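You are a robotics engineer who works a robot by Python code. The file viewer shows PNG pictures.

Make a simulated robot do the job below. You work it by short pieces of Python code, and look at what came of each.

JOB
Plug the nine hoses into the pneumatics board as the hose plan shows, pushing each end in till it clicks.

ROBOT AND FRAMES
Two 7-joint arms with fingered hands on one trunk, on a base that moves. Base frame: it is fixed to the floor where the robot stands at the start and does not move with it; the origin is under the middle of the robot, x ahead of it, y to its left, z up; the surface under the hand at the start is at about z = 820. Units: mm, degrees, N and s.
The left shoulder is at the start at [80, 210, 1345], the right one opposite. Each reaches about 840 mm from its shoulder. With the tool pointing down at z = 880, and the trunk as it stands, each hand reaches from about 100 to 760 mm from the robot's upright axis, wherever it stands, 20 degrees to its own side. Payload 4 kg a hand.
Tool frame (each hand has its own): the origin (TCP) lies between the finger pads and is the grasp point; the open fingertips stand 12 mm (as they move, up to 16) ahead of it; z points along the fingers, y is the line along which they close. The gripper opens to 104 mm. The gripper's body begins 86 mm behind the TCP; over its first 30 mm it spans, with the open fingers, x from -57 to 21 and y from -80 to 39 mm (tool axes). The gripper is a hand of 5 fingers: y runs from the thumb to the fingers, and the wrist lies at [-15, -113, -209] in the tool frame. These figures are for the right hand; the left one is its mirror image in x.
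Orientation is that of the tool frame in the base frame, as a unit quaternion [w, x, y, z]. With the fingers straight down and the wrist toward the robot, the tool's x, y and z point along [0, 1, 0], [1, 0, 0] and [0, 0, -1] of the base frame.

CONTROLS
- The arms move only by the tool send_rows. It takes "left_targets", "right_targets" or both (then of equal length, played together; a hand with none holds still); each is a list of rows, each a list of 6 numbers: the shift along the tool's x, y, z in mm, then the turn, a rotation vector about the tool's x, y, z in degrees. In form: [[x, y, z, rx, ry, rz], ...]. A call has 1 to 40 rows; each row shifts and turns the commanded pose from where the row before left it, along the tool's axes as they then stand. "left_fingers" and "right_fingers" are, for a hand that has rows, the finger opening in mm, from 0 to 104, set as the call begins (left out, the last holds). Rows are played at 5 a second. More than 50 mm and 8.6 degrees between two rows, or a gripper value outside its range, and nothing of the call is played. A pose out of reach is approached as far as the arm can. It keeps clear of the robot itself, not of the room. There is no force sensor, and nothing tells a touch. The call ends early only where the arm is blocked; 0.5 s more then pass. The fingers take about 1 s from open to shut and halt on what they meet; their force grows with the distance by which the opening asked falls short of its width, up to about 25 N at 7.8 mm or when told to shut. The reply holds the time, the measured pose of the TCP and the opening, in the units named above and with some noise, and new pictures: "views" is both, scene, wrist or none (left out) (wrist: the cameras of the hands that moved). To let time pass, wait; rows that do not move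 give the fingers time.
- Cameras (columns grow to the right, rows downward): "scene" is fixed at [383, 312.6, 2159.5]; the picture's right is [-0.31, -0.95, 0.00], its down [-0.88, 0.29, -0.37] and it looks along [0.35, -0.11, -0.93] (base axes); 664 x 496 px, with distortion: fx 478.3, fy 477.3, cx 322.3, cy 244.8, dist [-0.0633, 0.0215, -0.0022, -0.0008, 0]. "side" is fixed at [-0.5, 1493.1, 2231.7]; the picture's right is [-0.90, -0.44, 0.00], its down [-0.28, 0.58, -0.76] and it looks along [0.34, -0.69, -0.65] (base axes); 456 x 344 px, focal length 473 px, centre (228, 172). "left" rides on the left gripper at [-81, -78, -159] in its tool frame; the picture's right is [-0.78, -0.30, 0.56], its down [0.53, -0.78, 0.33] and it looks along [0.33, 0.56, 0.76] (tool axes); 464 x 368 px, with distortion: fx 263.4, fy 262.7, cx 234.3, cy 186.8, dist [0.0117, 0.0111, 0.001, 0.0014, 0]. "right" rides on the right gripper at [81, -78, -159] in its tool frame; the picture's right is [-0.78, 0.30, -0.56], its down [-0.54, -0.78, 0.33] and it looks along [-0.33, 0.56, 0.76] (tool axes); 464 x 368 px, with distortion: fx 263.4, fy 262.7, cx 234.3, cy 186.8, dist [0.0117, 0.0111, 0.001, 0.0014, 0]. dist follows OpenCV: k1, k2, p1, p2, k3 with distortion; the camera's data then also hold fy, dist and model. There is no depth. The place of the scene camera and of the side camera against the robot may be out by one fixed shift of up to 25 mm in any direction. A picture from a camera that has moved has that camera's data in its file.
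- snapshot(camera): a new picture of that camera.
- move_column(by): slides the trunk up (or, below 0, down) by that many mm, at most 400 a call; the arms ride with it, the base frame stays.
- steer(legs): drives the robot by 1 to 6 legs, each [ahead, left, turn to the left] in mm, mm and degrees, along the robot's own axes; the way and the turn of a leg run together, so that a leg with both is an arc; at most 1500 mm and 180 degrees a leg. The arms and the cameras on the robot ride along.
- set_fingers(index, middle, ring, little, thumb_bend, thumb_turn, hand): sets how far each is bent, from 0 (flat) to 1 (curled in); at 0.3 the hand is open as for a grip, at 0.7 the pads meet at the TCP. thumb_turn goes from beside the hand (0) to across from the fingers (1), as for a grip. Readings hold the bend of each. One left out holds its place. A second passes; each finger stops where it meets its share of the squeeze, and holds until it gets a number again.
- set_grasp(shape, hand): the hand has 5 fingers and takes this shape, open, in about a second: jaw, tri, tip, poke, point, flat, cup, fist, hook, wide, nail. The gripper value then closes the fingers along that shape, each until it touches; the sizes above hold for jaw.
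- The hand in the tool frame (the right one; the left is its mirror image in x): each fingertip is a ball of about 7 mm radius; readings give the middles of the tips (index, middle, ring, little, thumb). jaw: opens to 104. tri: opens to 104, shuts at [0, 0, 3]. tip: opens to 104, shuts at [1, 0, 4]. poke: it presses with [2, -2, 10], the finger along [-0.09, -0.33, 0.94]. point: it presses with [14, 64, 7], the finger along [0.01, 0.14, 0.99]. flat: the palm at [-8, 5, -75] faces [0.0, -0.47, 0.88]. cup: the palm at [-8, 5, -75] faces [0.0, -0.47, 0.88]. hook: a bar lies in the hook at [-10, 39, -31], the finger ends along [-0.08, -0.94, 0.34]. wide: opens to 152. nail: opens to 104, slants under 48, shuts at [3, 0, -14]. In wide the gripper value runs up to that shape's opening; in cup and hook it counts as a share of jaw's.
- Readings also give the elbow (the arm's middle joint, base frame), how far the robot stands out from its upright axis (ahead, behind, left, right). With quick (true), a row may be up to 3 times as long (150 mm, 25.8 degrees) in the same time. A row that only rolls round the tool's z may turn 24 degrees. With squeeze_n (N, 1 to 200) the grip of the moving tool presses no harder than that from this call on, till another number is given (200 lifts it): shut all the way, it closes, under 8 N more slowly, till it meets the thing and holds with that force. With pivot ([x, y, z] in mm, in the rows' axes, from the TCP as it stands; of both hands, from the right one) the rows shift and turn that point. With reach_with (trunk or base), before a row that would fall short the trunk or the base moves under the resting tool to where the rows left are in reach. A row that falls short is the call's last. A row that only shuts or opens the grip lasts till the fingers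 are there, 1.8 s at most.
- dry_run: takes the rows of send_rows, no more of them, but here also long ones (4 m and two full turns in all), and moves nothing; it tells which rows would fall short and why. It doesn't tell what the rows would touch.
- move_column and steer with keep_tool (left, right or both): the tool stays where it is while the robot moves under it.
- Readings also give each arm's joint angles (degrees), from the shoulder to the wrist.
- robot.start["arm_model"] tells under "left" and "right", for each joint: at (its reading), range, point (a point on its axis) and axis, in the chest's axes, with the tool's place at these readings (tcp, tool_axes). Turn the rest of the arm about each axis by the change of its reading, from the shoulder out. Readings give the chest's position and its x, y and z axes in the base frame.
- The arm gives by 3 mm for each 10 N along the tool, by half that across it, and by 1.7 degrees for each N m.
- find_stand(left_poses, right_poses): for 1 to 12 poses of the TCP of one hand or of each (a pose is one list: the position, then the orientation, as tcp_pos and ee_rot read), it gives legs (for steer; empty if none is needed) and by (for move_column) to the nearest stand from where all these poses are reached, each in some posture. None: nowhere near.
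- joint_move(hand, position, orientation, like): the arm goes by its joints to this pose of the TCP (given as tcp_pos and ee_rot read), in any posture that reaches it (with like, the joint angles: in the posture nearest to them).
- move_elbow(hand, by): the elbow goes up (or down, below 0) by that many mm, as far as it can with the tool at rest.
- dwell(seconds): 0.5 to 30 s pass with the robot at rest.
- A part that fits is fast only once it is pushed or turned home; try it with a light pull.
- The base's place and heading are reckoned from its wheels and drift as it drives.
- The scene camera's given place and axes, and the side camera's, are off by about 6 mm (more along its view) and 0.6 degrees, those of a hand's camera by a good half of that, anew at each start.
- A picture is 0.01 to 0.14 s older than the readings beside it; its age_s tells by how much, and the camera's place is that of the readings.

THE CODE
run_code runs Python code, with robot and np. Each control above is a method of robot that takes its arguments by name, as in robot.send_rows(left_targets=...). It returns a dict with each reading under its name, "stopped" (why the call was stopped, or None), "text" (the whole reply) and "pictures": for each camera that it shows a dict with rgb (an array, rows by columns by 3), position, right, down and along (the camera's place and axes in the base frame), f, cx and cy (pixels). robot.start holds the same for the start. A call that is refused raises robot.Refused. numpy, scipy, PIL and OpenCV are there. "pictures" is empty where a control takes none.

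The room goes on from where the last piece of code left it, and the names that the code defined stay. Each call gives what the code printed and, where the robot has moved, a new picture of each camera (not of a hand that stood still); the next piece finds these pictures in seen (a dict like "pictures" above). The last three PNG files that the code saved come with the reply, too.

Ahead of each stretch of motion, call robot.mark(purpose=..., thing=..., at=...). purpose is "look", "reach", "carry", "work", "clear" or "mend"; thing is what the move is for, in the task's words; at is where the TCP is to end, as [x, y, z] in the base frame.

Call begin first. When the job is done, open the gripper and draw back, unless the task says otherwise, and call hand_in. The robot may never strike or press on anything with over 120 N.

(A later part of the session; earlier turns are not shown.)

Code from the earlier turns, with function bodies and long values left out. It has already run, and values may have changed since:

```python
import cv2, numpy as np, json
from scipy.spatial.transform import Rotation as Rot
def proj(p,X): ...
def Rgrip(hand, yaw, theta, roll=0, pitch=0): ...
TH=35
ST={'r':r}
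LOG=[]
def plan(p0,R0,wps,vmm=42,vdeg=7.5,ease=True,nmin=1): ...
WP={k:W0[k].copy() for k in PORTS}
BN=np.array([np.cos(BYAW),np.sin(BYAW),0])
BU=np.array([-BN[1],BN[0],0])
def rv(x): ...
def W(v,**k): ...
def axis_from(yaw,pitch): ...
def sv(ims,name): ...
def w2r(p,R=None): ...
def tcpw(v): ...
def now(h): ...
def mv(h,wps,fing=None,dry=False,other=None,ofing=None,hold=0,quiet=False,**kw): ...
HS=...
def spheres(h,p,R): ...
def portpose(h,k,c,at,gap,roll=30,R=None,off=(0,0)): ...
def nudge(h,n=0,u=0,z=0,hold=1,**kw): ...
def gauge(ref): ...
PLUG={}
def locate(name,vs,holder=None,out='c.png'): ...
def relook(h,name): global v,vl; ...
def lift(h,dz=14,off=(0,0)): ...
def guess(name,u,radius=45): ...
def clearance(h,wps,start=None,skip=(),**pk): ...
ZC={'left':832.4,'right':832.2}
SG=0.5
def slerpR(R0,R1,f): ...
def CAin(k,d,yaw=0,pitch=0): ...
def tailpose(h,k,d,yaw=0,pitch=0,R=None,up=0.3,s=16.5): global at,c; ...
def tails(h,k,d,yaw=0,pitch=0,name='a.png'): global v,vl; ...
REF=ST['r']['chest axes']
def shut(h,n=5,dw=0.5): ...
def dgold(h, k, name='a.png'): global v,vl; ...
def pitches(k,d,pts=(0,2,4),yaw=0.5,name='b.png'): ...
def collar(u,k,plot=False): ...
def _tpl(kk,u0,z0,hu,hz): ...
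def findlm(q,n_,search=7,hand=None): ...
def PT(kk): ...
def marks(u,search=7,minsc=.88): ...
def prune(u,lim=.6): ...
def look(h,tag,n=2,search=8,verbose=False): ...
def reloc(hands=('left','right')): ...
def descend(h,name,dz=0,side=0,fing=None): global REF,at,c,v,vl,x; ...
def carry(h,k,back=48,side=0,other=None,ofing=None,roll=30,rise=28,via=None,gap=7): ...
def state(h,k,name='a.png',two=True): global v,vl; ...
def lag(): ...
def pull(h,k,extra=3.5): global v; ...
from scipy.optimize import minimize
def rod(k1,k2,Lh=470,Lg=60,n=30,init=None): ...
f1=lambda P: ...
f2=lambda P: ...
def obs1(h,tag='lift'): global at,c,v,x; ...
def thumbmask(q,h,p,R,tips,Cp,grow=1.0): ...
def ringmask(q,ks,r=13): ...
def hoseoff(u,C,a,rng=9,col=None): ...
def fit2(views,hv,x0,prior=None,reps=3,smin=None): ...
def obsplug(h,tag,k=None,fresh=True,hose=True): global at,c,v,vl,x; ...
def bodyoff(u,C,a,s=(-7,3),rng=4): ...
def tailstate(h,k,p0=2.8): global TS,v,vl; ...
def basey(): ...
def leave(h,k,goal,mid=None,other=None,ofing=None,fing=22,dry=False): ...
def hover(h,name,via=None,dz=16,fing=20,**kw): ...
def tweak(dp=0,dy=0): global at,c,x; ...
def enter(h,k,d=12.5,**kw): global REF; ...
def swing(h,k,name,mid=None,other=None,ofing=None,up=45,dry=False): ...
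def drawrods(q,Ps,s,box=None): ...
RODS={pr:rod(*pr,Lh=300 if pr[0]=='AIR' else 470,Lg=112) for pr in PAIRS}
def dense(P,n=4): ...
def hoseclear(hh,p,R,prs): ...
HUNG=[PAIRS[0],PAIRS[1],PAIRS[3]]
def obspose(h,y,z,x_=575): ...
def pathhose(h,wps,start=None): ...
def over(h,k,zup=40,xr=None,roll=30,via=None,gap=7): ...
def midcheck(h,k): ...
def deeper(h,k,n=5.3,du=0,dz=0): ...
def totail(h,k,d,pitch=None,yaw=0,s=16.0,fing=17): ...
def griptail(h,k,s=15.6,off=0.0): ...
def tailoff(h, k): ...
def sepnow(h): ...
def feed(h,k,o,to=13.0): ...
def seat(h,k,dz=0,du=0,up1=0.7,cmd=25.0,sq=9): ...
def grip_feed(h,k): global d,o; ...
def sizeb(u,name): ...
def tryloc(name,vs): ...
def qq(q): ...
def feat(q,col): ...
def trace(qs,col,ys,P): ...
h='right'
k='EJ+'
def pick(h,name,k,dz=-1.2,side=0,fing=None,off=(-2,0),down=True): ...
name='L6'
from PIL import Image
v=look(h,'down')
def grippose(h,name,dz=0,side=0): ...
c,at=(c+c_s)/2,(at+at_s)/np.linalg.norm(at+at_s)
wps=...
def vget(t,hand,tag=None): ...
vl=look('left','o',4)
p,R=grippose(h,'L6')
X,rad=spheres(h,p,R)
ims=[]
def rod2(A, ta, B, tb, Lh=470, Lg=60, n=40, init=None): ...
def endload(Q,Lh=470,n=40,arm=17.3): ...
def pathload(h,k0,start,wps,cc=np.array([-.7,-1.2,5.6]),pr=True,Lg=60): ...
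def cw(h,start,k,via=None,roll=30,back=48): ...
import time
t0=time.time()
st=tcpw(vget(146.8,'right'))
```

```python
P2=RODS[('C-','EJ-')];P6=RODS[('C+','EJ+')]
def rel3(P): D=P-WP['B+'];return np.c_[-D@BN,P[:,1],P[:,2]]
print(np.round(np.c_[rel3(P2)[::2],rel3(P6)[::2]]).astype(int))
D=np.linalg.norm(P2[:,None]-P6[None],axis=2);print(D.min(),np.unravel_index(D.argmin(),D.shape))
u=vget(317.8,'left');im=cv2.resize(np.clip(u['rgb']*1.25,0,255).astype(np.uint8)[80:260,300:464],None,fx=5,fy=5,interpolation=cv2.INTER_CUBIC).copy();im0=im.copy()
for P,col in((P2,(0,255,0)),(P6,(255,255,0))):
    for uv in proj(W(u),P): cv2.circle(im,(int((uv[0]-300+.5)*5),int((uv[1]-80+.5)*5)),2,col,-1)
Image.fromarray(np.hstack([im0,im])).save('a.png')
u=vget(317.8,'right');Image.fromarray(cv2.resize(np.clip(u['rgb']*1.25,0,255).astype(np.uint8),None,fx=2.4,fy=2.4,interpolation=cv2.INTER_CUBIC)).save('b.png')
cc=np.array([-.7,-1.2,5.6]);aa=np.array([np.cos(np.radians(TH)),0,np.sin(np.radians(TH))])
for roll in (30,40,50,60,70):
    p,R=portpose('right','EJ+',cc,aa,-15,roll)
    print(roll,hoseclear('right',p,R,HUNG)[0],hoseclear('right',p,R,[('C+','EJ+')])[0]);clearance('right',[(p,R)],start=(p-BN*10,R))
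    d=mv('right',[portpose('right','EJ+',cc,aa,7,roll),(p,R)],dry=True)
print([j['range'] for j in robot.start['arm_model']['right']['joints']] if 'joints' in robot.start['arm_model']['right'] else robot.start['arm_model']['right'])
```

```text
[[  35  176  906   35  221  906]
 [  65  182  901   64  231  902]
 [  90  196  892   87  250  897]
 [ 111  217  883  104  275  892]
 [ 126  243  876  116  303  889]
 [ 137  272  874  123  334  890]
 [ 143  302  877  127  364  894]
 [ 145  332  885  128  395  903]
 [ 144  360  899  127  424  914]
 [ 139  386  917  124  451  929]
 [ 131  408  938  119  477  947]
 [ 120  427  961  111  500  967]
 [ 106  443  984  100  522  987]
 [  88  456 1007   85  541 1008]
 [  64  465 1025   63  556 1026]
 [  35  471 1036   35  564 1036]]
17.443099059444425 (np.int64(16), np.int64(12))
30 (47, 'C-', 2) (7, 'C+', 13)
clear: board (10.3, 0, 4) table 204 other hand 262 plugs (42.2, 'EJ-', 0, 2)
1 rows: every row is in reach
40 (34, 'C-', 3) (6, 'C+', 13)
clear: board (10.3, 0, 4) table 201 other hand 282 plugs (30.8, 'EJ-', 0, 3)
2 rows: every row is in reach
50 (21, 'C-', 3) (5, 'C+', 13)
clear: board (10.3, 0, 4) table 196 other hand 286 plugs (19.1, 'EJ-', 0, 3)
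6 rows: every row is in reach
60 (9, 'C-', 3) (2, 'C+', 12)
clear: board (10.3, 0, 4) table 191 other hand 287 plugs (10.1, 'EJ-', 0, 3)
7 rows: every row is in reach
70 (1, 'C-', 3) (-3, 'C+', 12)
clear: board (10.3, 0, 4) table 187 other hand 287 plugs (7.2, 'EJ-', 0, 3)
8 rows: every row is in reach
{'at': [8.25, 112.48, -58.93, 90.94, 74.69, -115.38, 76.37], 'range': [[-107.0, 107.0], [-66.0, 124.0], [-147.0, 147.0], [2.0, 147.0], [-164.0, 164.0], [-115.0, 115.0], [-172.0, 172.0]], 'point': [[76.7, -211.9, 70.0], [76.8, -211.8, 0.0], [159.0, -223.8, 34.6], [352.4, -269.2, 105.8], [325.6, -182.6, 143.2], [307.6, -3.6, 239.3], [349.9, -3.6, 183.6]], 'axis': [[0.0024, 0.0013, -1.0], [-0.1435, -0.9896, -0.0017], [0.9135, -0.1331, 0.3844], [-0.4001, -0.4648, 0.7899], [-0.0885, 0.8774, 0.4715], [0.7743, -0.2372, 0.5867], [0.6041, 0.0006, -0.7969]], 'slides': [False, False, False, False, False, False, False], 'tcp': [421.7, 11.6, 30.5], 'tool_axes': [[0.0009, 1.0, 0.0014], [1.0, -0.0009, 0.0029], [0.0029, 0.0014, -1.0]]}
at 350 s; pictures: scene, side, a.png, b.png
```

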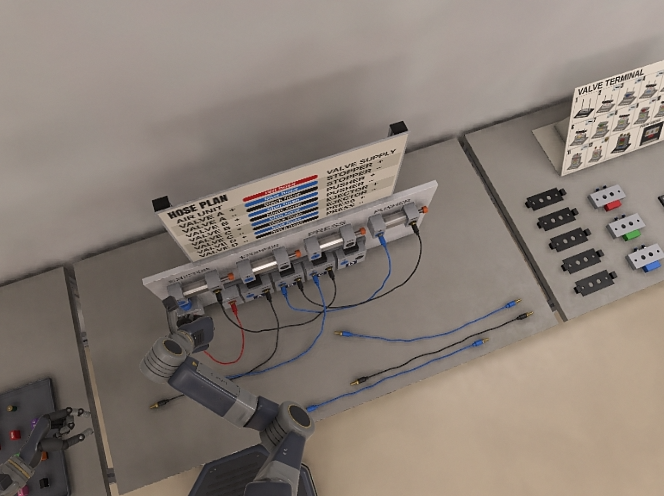

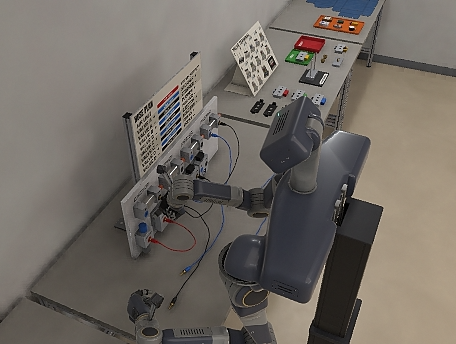

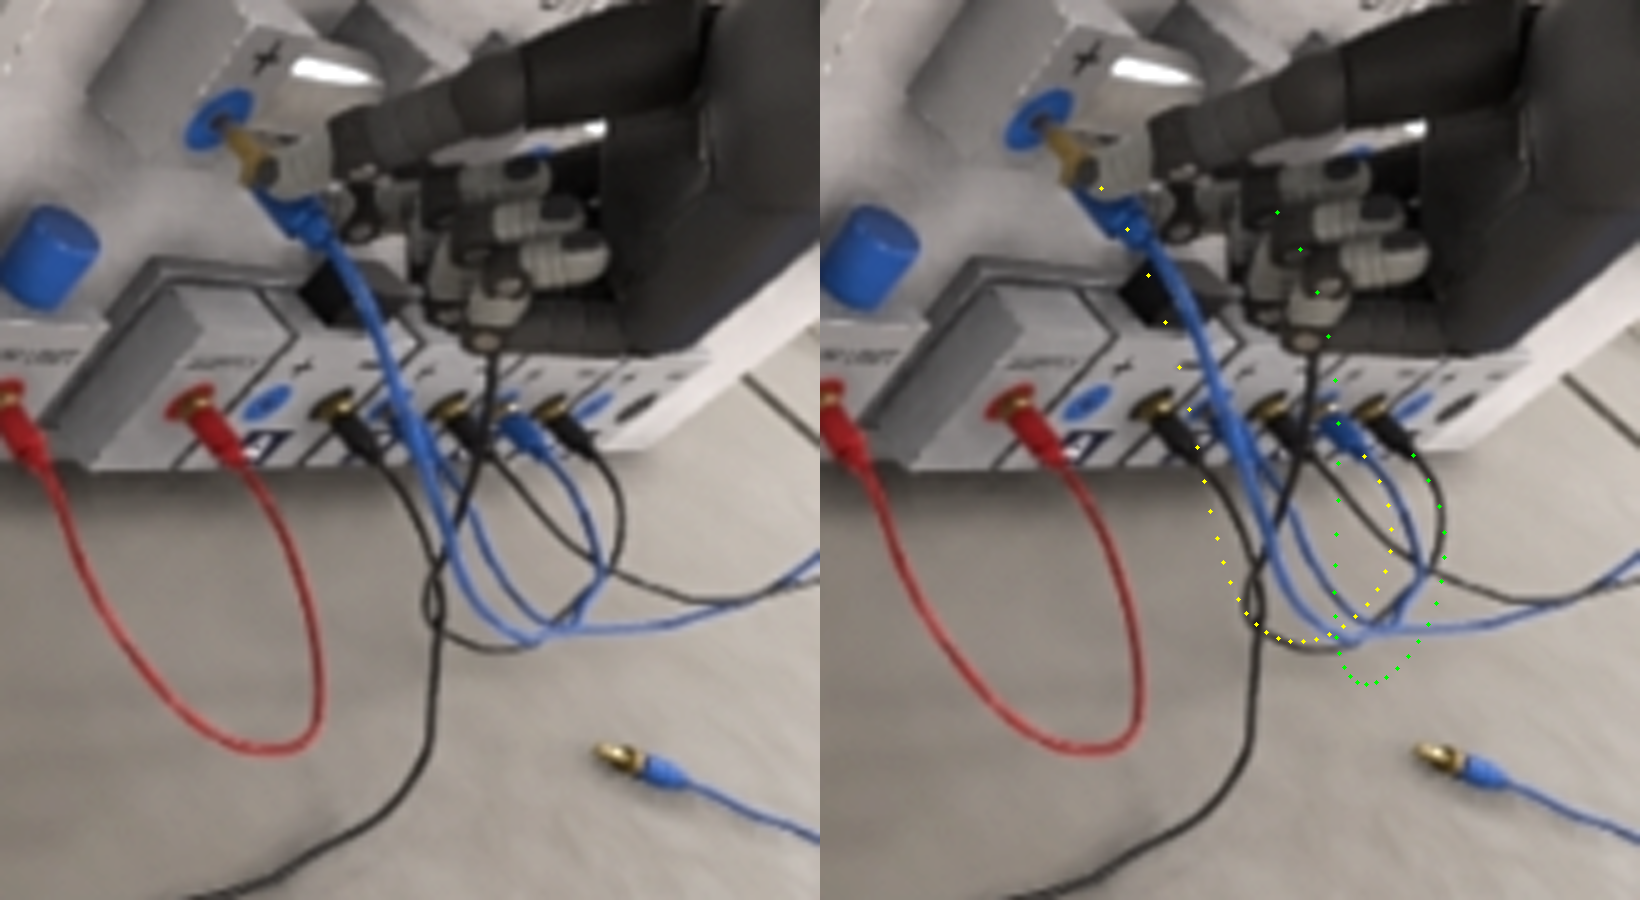

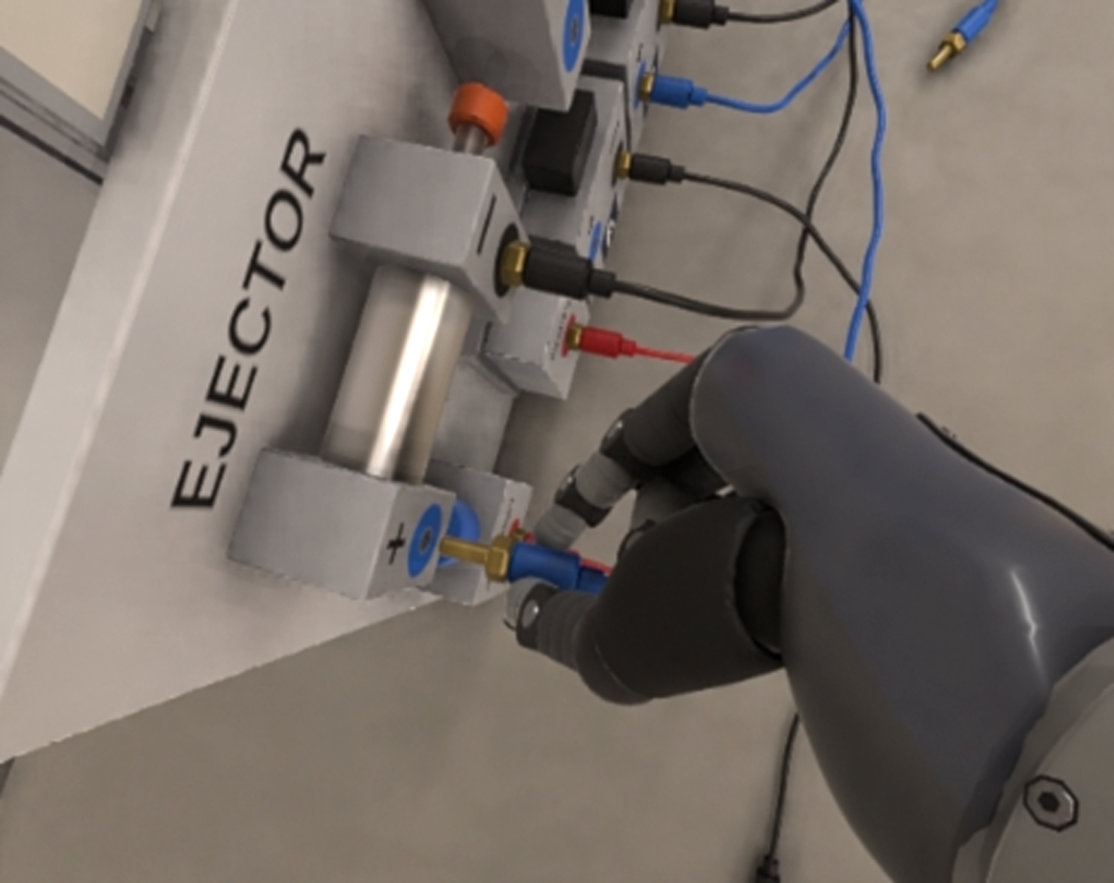

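```python
print(np.array(ST['r']['left_fingertips']),ST['r']['left_bend'])
print(np.array(vget(342.0,'right')['tips']))
PLUG['L6']=np.array([632.,579,827,76]);x=locate('L6',[vl],out='a.png')
TH=27;PROLL=0
cc=np.array([-.3,-1.2,4.8]);aa=np.array([np.cos(np.radians(TH)),0,np.sin(np.radians(TH))])
for roll in (30,45):
    p,R=portpose('right','EJ+',cc,aa,-7,roll)
    print(roll,hoseclear('right',p,R,HUNG)[0]);clearance('right',[(p,R)],start=(p-BN*10,R))
    d=mv('right',[portpose('right','EJ+',cc,aa,7,roll),(p,R)],dry=True)
p,R=portpose('right','A+',cc,aa,-7,30);clearance('right',[(p,R)],start=(p-BN*10,R))
p,R=portpose('right','D+',cc,aa,-7,17);clearance('right',[(p,R)],start=(p-BN*10,R))
```

```text
[[  0.2  18.    4.1]
 [  7.8  -4.2 -46.6]
 [ 25.2  -7.8 -55.1]
 [ 35.8  -7.5 -62.1]
 [  0.4 -19.5   2.7]] [0.61, 0.93, 0.95, 0.96, 0.62, 1.0]
[[  0.8  11.5   4.9]
 [ -8.3  -3.5 -54. ]
 [-26.2  -6.6 -61.6]
 [-37.3  -7.5 -66.7]
 [  0.3 -14.6   2.8]]
plug [630.59 579.23 827.02  72.78   0.  ] sd [0.13 0.23 0.15 0.61 0.2 ] rms 6.8
L6 moved by [-1.4  0.2  0.  -3.2]
30 (47, 'C-', 2)
clear: board (17.9, 0, 4) table 203 other hand 274 plugs (42.2, 'EJ-', 0, 2)
2 rows: every row is in reach
45 (28, 'C-', 3)
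clear: board (17.9, 0, 4) table 200 other hand 289 plugs (24.3, 'EJ-', 0, 3)
5 rows: every row is in reach
clear: board (16.9, 0, 17) table 73 other hand 376 plugs (4.0, 'A-', 0, 10)
clear: board (17.1, 0, 17) table 76 other hand 599 plugs (20.4, 'C-', 0, 4)
at 352 s; pictures: scene, side, a.png
```

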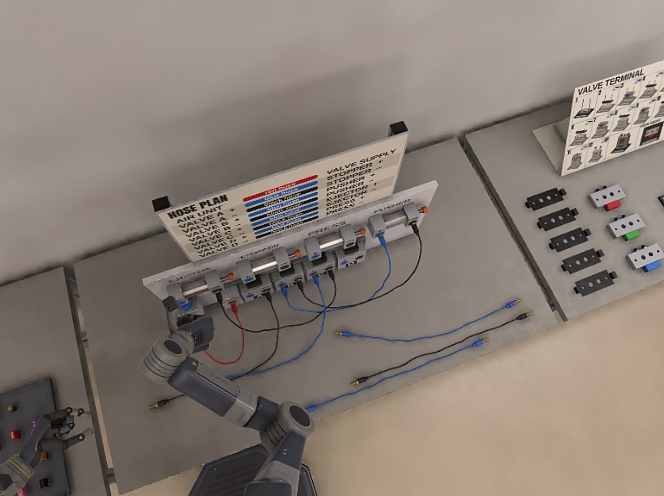

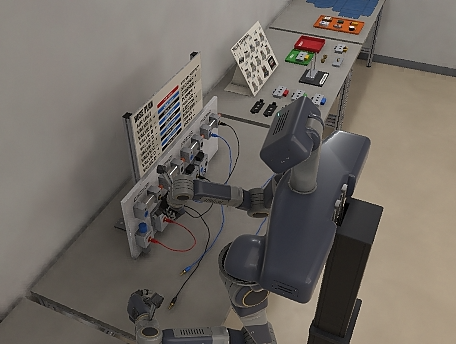

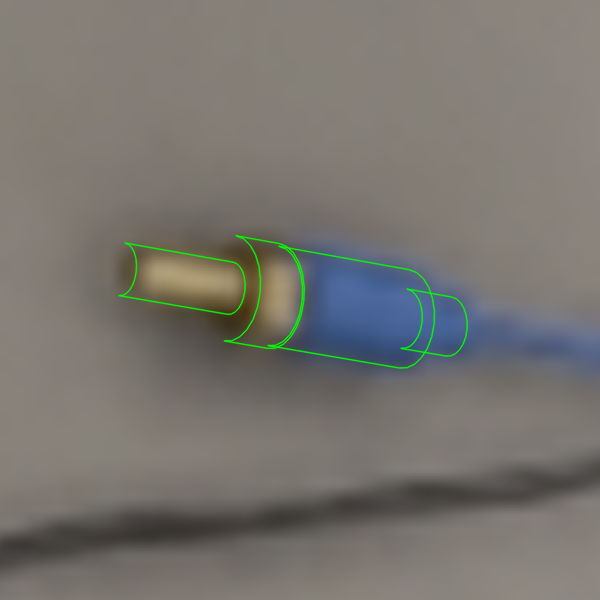

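```python
TH=30;PROLL=2
def deepc(h,th=None,up=5,s=1):
    th=TH if th is None else th
    sg=1 if h=='right' else -1;t=np.radians(th);a=np.array([sg*np.cos(t),0,np.sin(t)]);d=np.array([-sg*np.sin(t),0,np.cos(t)])
    return np.array([0,-0.7,3.6])-up*d+s*a,a
def grippose(h,name,dz=0,side=0):
    C=PLUG[name];R=Rgrip(h,C[3],TH,PROLL);a=axis_from(C[3],0);m=np.array([0,-0.6+side,3.8])
    p=C[:3]-SG*a-R@m;p[2]=ZC[h]+dz
    return p,R
p,R=grippose(h,name,16);p0,R0=now(h)
wps=[(p0-BN*12,R0),(np.array([655,578,1020.]),slerpR(R0,R,.45)),(p+[-12,12,60],R),(p,R)]
pathhose(h,wps);cl=clearance(h,wps);d=mv(h,wps,dry=True)
if 'every row' in d['text'] and cl>3:
    robot.mark(purpose='mend',thing='blue hose end that fell, for EJECTOR +',at=[float(t) for t in w2r(grippose(h,name)[0])])
    mv(h,wps,fing=19,squeeze_n=5);relook(h,name)
```

```text
right hose clearance along path [57, 63, 72, 81, 88, 92, 94, 94, 91, 80, 65, 49, 23, -2, 2]
clear: board (38.6, 0, 4) table 17 other hand 203 plugs (52.7, 'EJ-', 0, 2)
15 rows: every row is in reach
15 rows err [ 2.   0.7 -2.6] [ 0.09 -0.02  0.26]
right t 355.5 pos [635.9 570.3 845.6] w 16.9 tips [0.0, 16.2, 4.3] [-0.5, -16.6, 2.8] q [ 40. -14. -37.  91.  14. -39.  14.] el [ 197.  511. 1058.]
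plug [630.3  580.4  827.01  73.26  -0.02] sd [0.09 0.04 0.15 0.26 0.19] rms 7.0
L6 moved by [-0.3  1.2 -0.   0.5]
at 356 s; pictures: scene, right, side, c.png
```

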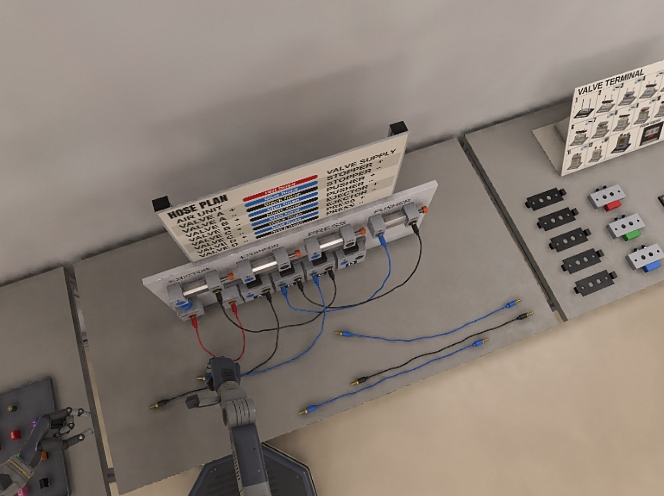

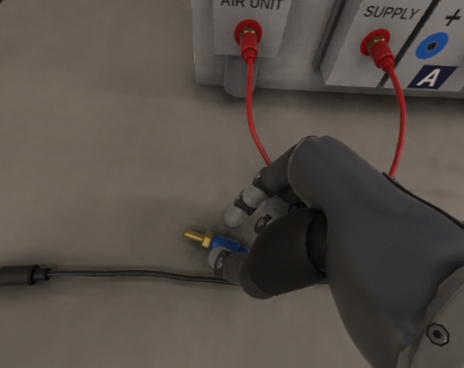

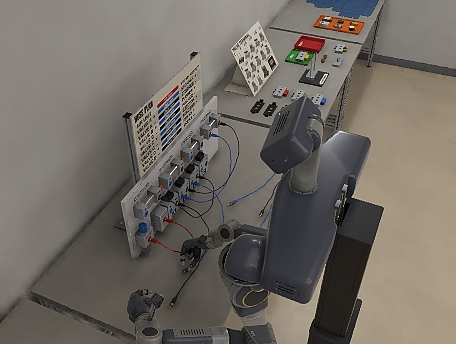

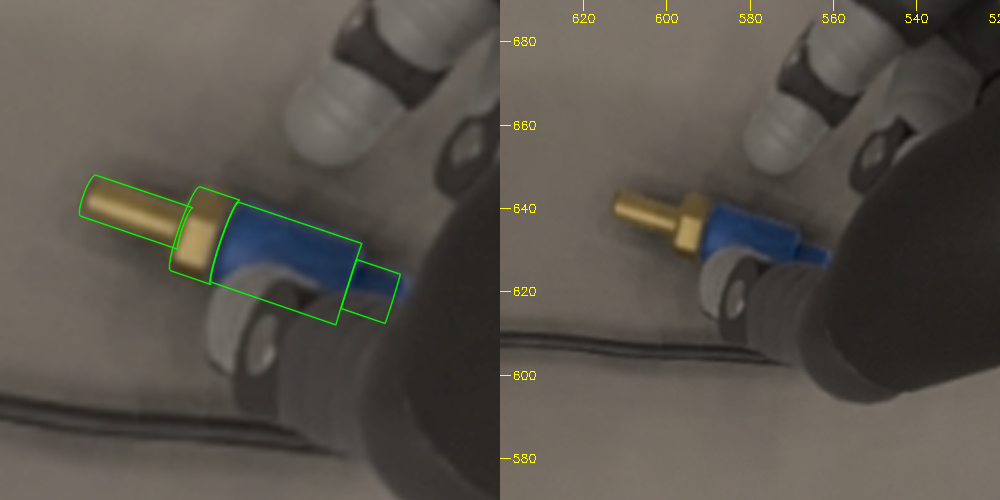

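```python
descend(h,name,-1.2)
pw,Rw=tcpw(v)
for i in (0,4): print(i,np.round(pw+Rw@v['tips'][i],1))
m=(v['tips'][0]+v['tips'][4])/2
print('along',(c-m)@at,'side',(c-m)[1],'touch',lag()*2.9)
```

```text
3 rows err [ 0.4 -1.   1.5] [-0.17 -0.04 -0.31]
right t 356.5 pos [634.1 569.9 832.5] w 17.3 tips [0.0, 16.2, 4.3] [-0.5, -16.6, 2.8] q [ 40. -14. -36.  88.  14. -36.  13.] el [ 197.  511. 1058.]
tilt x1e4: 2  side -1 [195.9, 678.1, 1344.5]
FEW LANDMARKS right ['A+']
tcp [ 0.2 -0.7  1.5] z 832.5
plug [630.29 579.69 827.14  73.08  -0.13] sd [0.08 0.03 0.14 0.19 0.19] rms 7.8
in hand [-0.7 -0.7  5.8] theta 30.0 yaw -0.0 below tips 2.2 ahead 0.7 side -0.5 sep 32.8
0 [646.5 574.6 828.2]
4 [614.8 583.  830.4]
along 0.7452660361157646 side -0.5422627486048707 touch 2.000000000000001
at 356 s; pictures: scene, right, side, c.png
```

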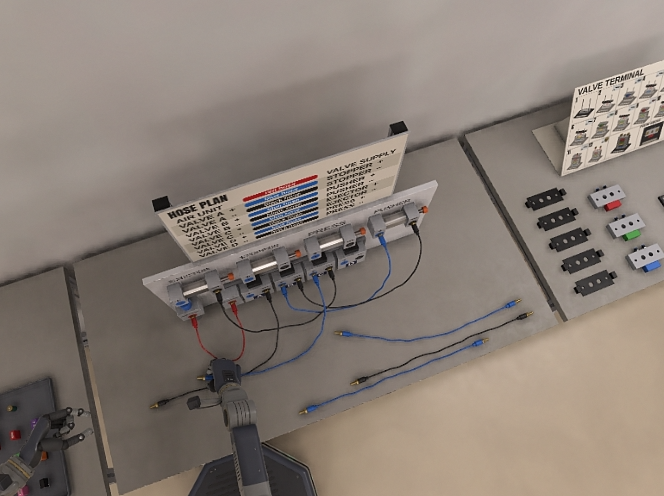

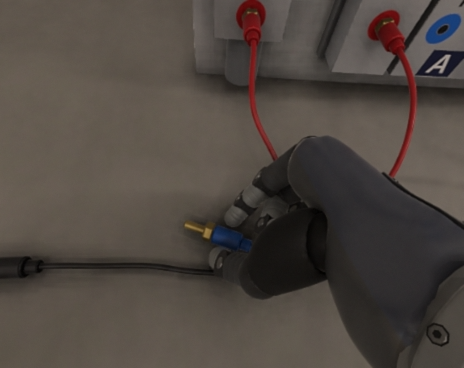

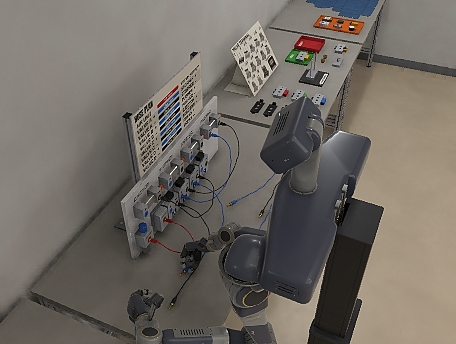

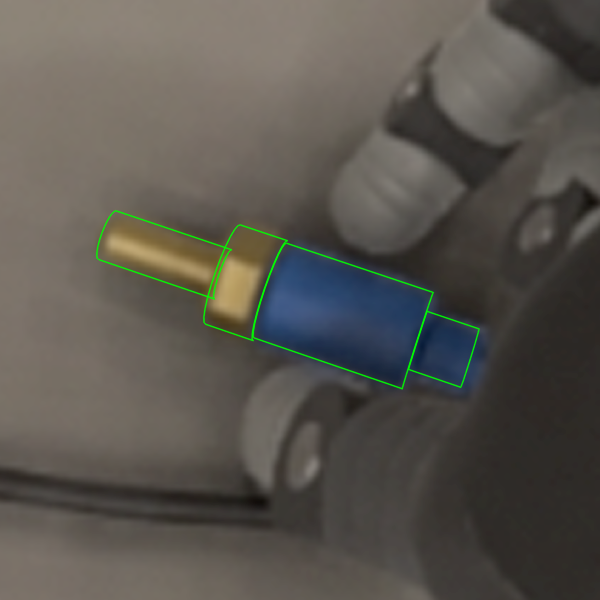

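```python
nudge(h,z=-1.2,hold=0,quiet=True);gauge(REF)
ok=pick(h,name,k,off=(-3,0),down=False);print(ok)
def crop(u,lab=''):
    im=np.clip(u['rgb'][195:275,175:275].astype(float)*1.35,0,255).astype(np.uint8) if u['hand']=='right' else np.clip(u['rgb'][195:275,190:290].astype(float)*1.35,0,255).astype(np.uint8)
    im=cv2.resize(im,None,fx=5,fy=5,interpolation=cv2.INTER_CUBIC).copy()
    cv2.putText(im,lab+' '+str(u['t']),(5,22),cv2.FONT_HERSHEY_SIMPLEX,.7,(255,255,0),2)
    for gy in range(100,400,50): cv2.line(im,(0,gy),(499,gy),(0,160,0),1)
    for gx in range(50,500,100): cv2.line(im,(gx,0),(gx,399),(0,160,0),1)
    return im
STG=[v]
Image.fromarray(np.hstack([crop(vget(342.0,'right'),'try3'),crop(v,'now')])).save('a.png')
```

```text
1 rows err [0.5 0.  0.8] [-0.02 -0.01 -0.08]
tilt x1e4: 4  side -2 [195.8, 678.2, 1344.4]
height 832.1 touch 4.0
right t 358.4 pos [633.  569.2 833.3] w 4.2 tips [1.2, 10.9, 5.1] [-0.6, -12.5, 3.9] q [ 40. -14. -36.  88.  14. -36.  13.] el [ 197.  514. 1061.]
[0.65, 0.96, 0.98, 0.99, 0.68, 1.0]
3 rows err [-0.8  1.  -2.8] [0.11 0.18 0.22]
right t 359.4 pos [629.2 570.3 844.5] w 3.2 tips [1.2, 10.9, 5.1] [-0.6, -12.5, 3.9] q [ 40. -15. -36.  91.  13. -39.  13.] el [ 194.  517. 1057.]
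plug [626.64 581.59 839.62  75.44  -0.16] sd [0.15 0.04 0.29 0.32 0.36] rms 6.8
in hand [-0.2 -1.3  6.6] theta 30.1 yaw -2.4 below tips 2.0 ahead 0.7 side -0.5 sep 23.4
True
at 359 s; pictures: scene, right, side, c.png, a.png
```

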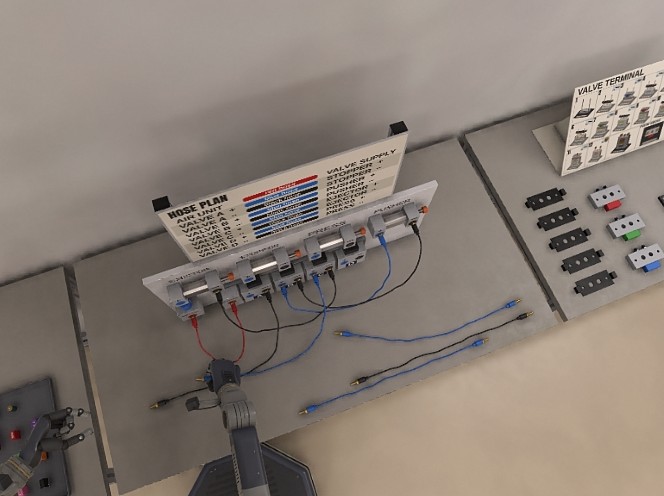

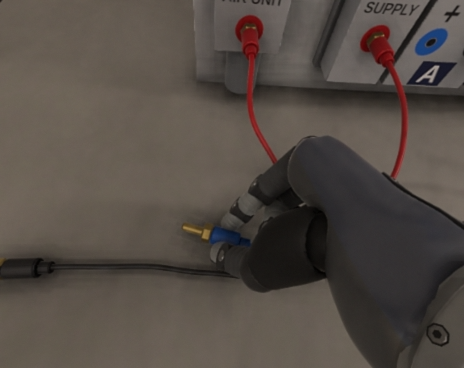

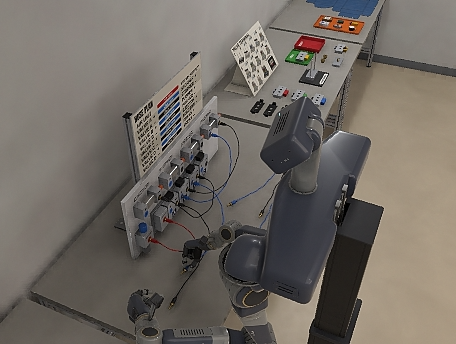

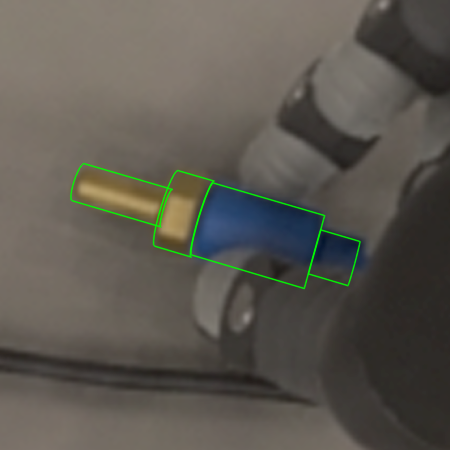

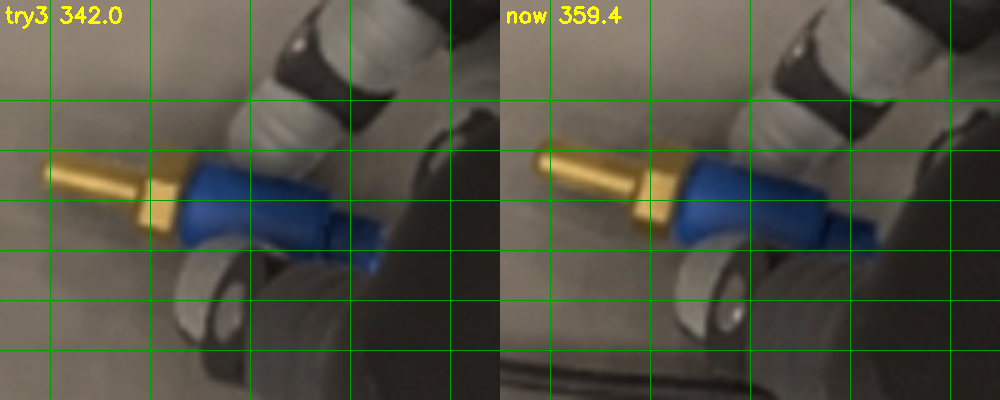

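```python
p,R=portpose(h,k,c,at,6,45);p0,R0=now(h)
def Ry(yaw,roll): return Rgrip(h,yaw,TH,roll)
wps=[(p0+[-8,-1,25],Ry(71,8)),(np.array([612,570,925.]),Ry(60,27))]
pathhose(h,wps);cl=clearance(h,wps)
w2=[(np.array([635,560,1000.]),Ry(35,40)),(p-BN*48+[0,0,-3],Ry(12,45))]
w3=[(p-BN*18,R),(p,R)]
o_,_=pathload('right','C+',(p0,R0),wps+w2+w3,Lg=52)
d=mv(h,wps+w2+w3,dry=True)
if 'every row' in d['text'] and cl>3:
    mv(h,wps,vmm=22,vdeg=6);print(sepnow(h));v=look(h,'stage',3);STG=[vget(359.4,'right'),v]
    Image.fromarray(np.hstack([crop(u) for u in STG])).save('a.png')
```

```text
right hose clearance along path [2, 8, 23, 37, 45, 47]
clear: board (131.2, 0, 3) table 20 other hand 209 plugs (93.3, 'AIR', 0, 3)
 z     [ 845  857  877  896  912  929  949  970  989 1004 1018 1029 1036 1038 1039 1039]
 pinch [24 29 36 39 41 41 40 37 35 32 32 32 31 31 31 31]
 cross [ -1  -4  -9 -17 -26 -39 -54 -70 -78 -83 -86 -88 -90 -93 -95 -93]
15 rows: every row is in reach
7 rows err [-0.6 -1.8  0.1] [ 0.3   0.09 -0.15]
right t 361.1 pos [614.5 561.7 925.1] w 3.2 tips [1.2, 10.9, 5.1] [-0.6, -12.5, 3.9] q [ 45.  -1. -47. 104.  12. -79.  49.] el [ 244.  471. 1045.]
23.499787233079367
FEW LANDMARKS right []
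at 361 s; pictures: scene, right, side, a.png
```

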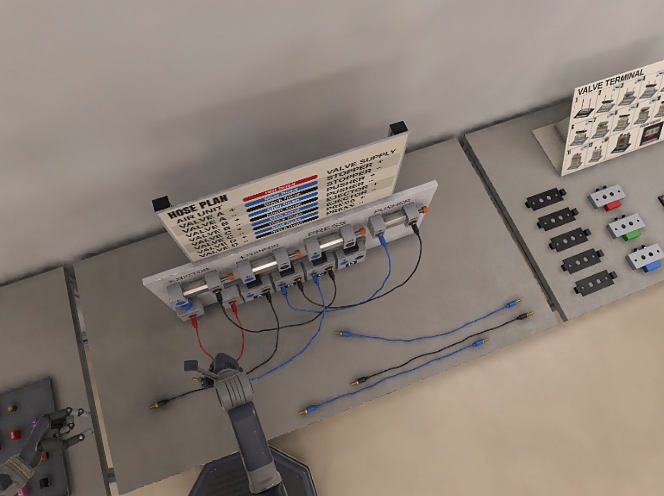

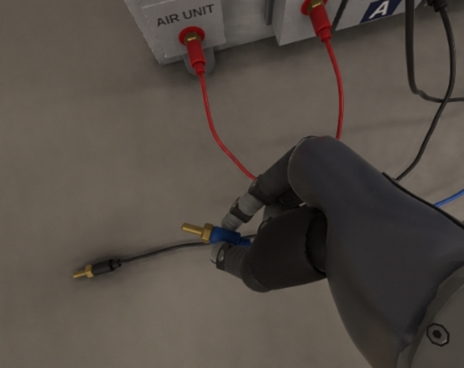

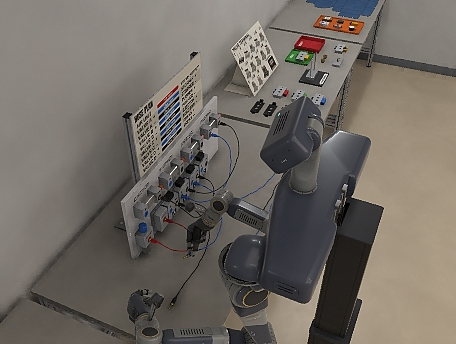

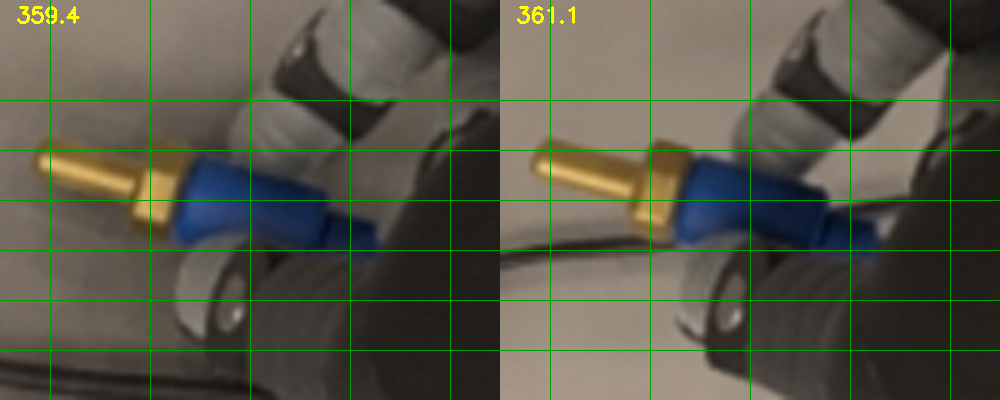

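```python
mv(h,[(np.array([640,560,1003.]),Ry(33,38))],vmm=22,vdeg=6);print(sepnow(h));v=look(h,'stage',3);STG.append(v);vl=look('left','o',3)
Image.fromarray(np.hstack([crop(u) for u in STG])).save('a.png')
sv([cv2.resize(vl['rgb'][60:330,200:464],None,fx=3.5,fy=3.5,interpolation=cv2.INTER_CUBIC)],'b.png')
```

```text
7 rows err [-0.8  1.7  0.2] [ 0.11 -0.03  0.4 ]
right t 362.9 pos [ 642.1  554.4 1003.2] w 3.2 tips [1.2, 10.9, 5.1] [-0.6, -12.5, 3.9] q [ 38.  12. -46. 110.  16. -95.  90.] el [ 303.  422. 1049.]
23.499787233079367
at 363 s; pictures: scene, right, side, a.png, b.png
```

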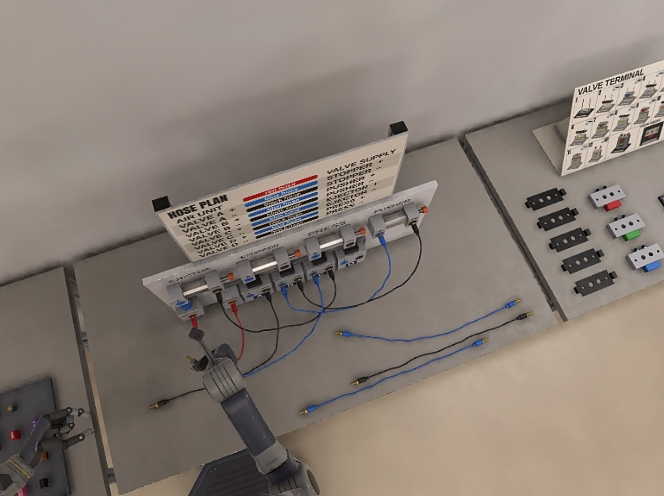

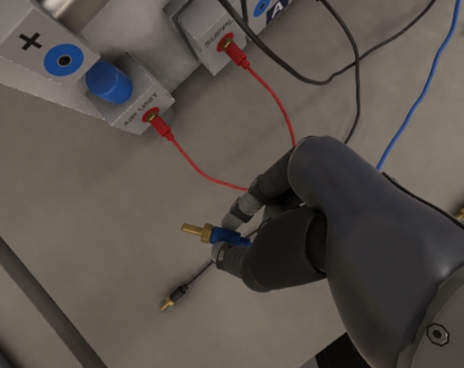

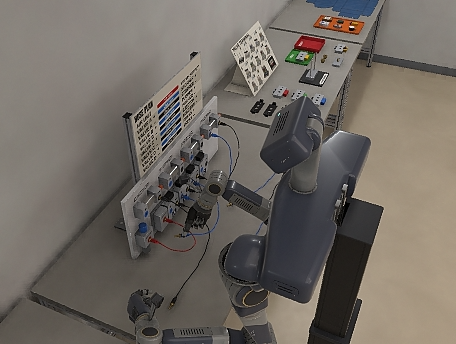

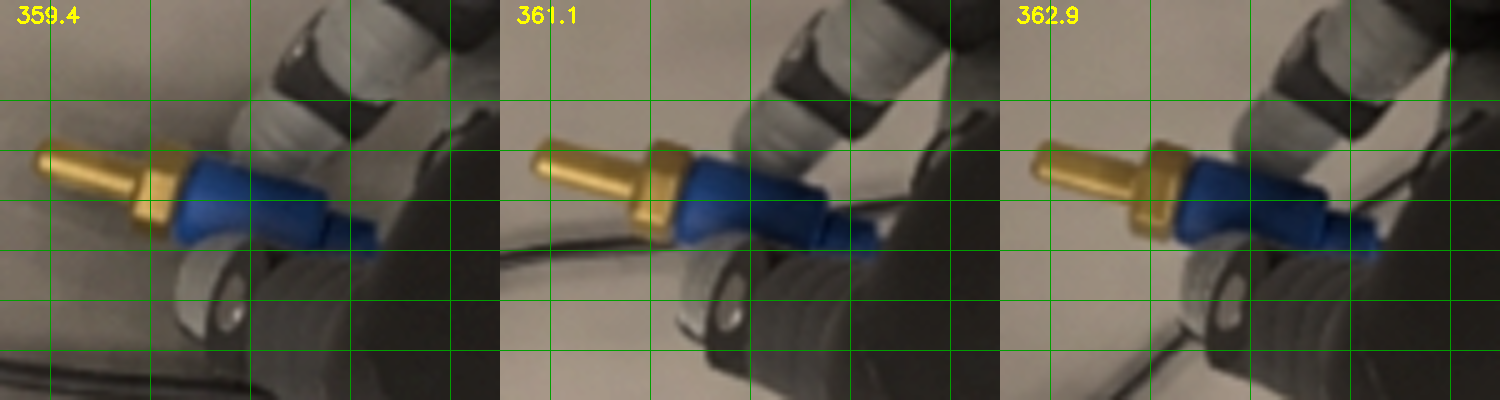

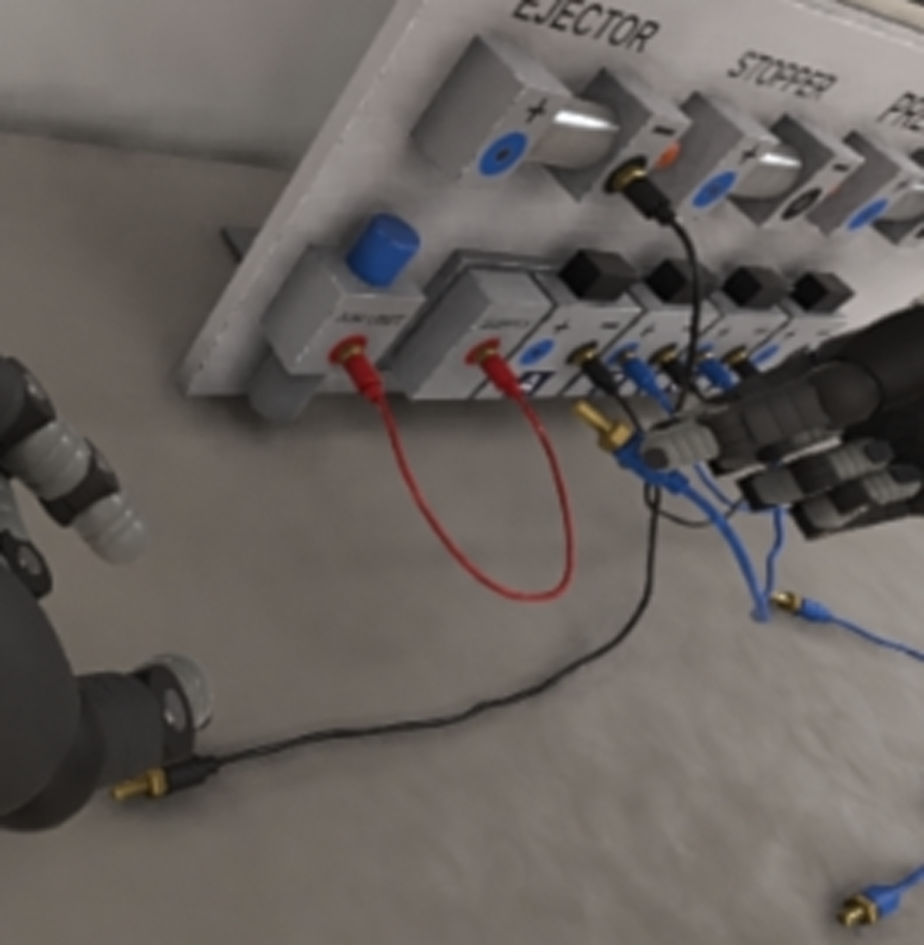

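```python
p,R=portpose(h,k,c,at,6,42)
Rm=Rot.from_euler('z',9,degrees=True).as_matrix()@R
mv(h,[(p-BN*38+BU*-4+[0,0,-2],Rm)],vmm=18,vdeg=5.5);print(sepnow(h));v=look(h,'stage',3);STG.append(v);vl=look('left','o',3)
Image.fromarray(np.hstack([crop(u) for u in STG[-3:]])).save('a.png')
sv([cv2.resize(vl['rgb'][60:330,200:464],None,fx=3.5,fy=3.5,interpolation=cv2.INTER_CUBIC)],'b.png')
```

```text
7 rows err [-0.2 -1.7  0.1] [ 0.26  0.18 -0.11]
right t 364.7 pos [ 712.5  542.8 1037.3] w 3.2 tips [1.2, 10.9, 5.1] [-0.6, -12.5, 3.9] q [  26.   28.  -41.  101.   17. -100.  123.] el [ 379.  395. 1076.]
23.499787233079367
at 365 s; pictures: scene, right, side, a.png, b.png
```

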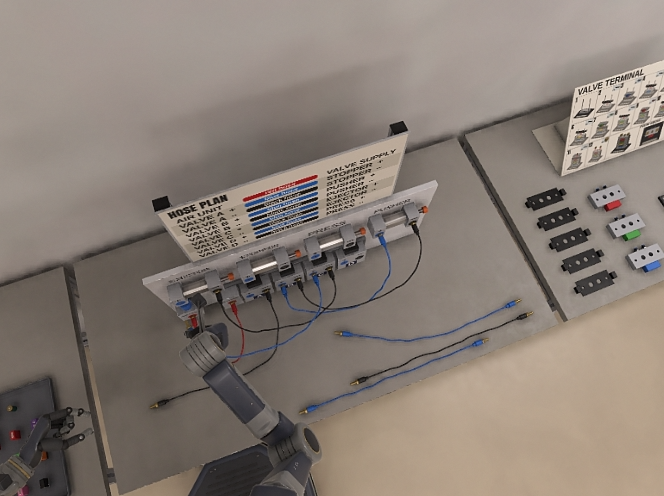

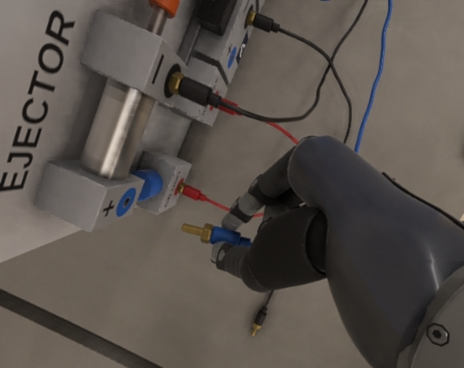

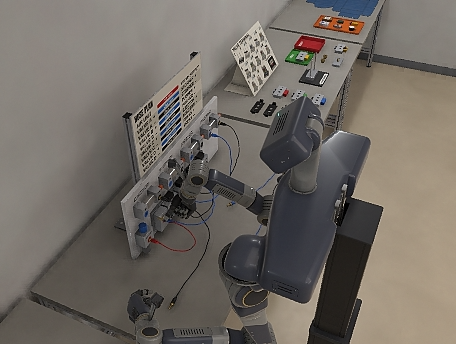

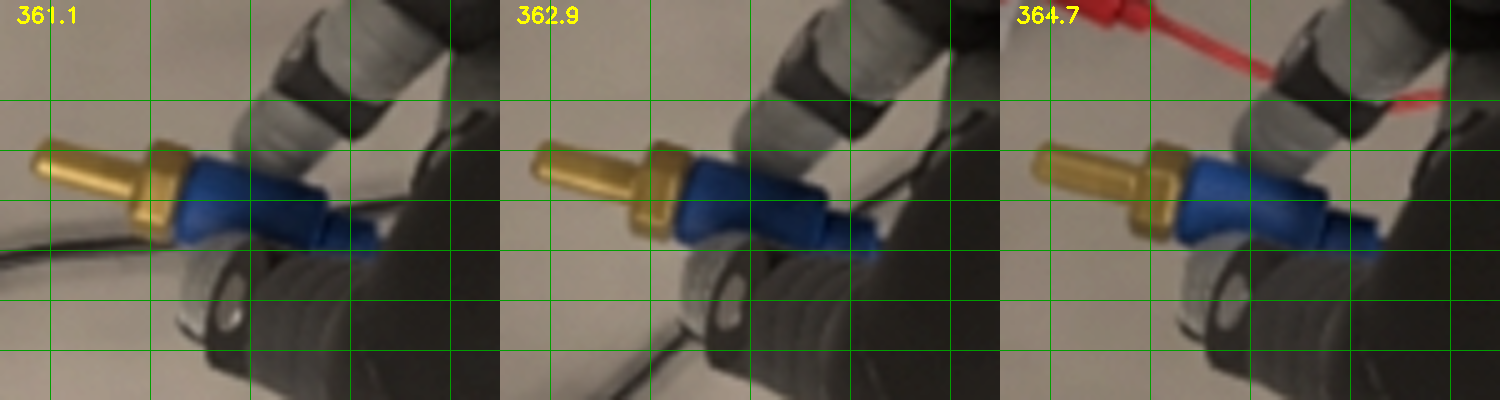

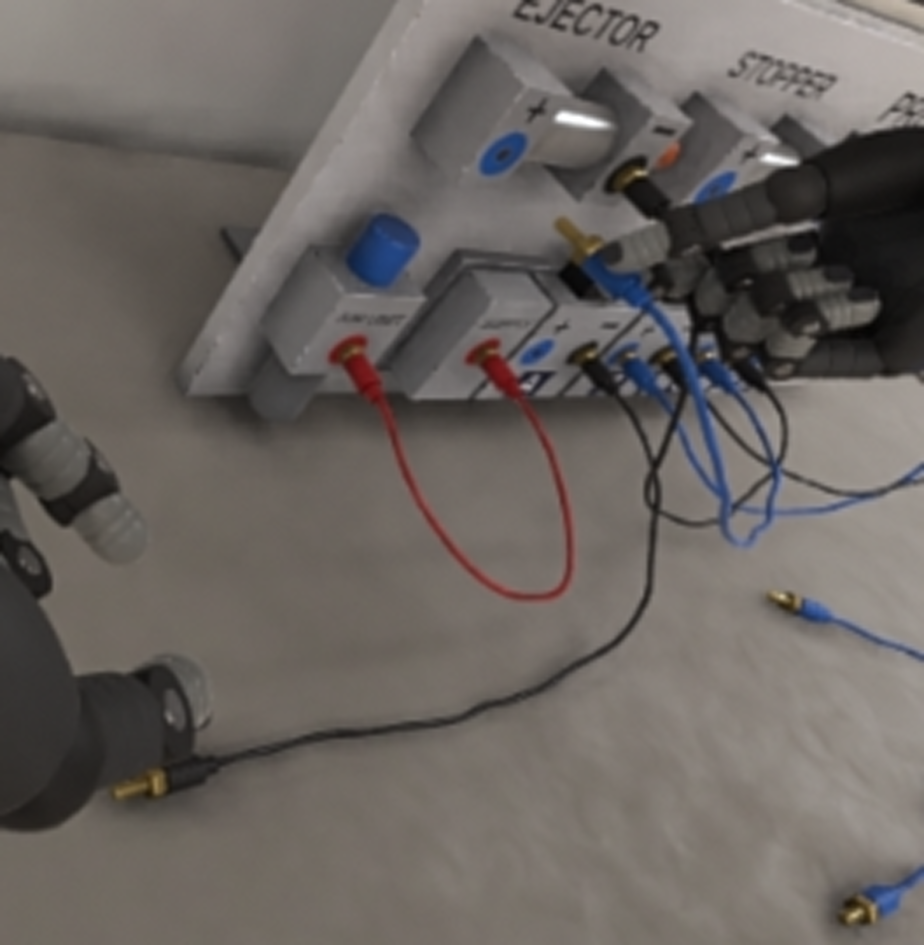

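```python
obsplug(h,'pre',k)
p,R=portpose(h,k,c,at,5,42)
mv(h,[(p-BN*14,slerpR(now(h)[1],R,.85)),(p,R)],vmm=11,vdeg=3.5);print(sepnow(h))
if sepnow(h)>21:
    obsplug(h,'pre',k);STG.append(v)
    Image.fromarray(np.hstack([crop(u) for u in STG[-3:]])).save('a.png')
```

```text
body only: yaw 11.5 pitch 0.2 | hose line: score 0.50 offset 0.5 slope -0.14
in hand [-0.  -1.   5.8] theta 31.6 yaw -4.6 below tips 1.3 ahead 0.4 side -0.2 sep 23.4 sd [0.  0.1 0.1 0.2 0.3]
EJ+ tip: depth -45.9 left 0.4 up -2.6 | yaw 11.5 pitch 0.2
7 rows err [1.2 2.5 1.5] [-0.05 -0.25 -0.23]
right t 366.4 pos [ 753.1  552.2 1040.4] w 3.2 tips [1.2, 10.9, 5.1] [-0.6, -12.5, 3.9] q [ 18.  34. -39.  93.  13. -99. 137.] el [ 417.  406. 1089.]
23.499787233079367
body only: yaw 0.2 pitch 1.1 | hose line: score 0.48 offset 0.9 slope -0.20
in hand [ 0.  -1.1  5.7] theta 31.1 yaw -5.5 below tips 1.2 ahead 0.4 side -0.3 sep 23.4 sd [0.  0.1 0.1 0.2 0.4]
EJ+ tip: depth -4.7 left 1.5 up 1.8 | yaw 0.2 pitch 1.1
at 366 s; pictures: scene, right, side, c.png, a.png
```

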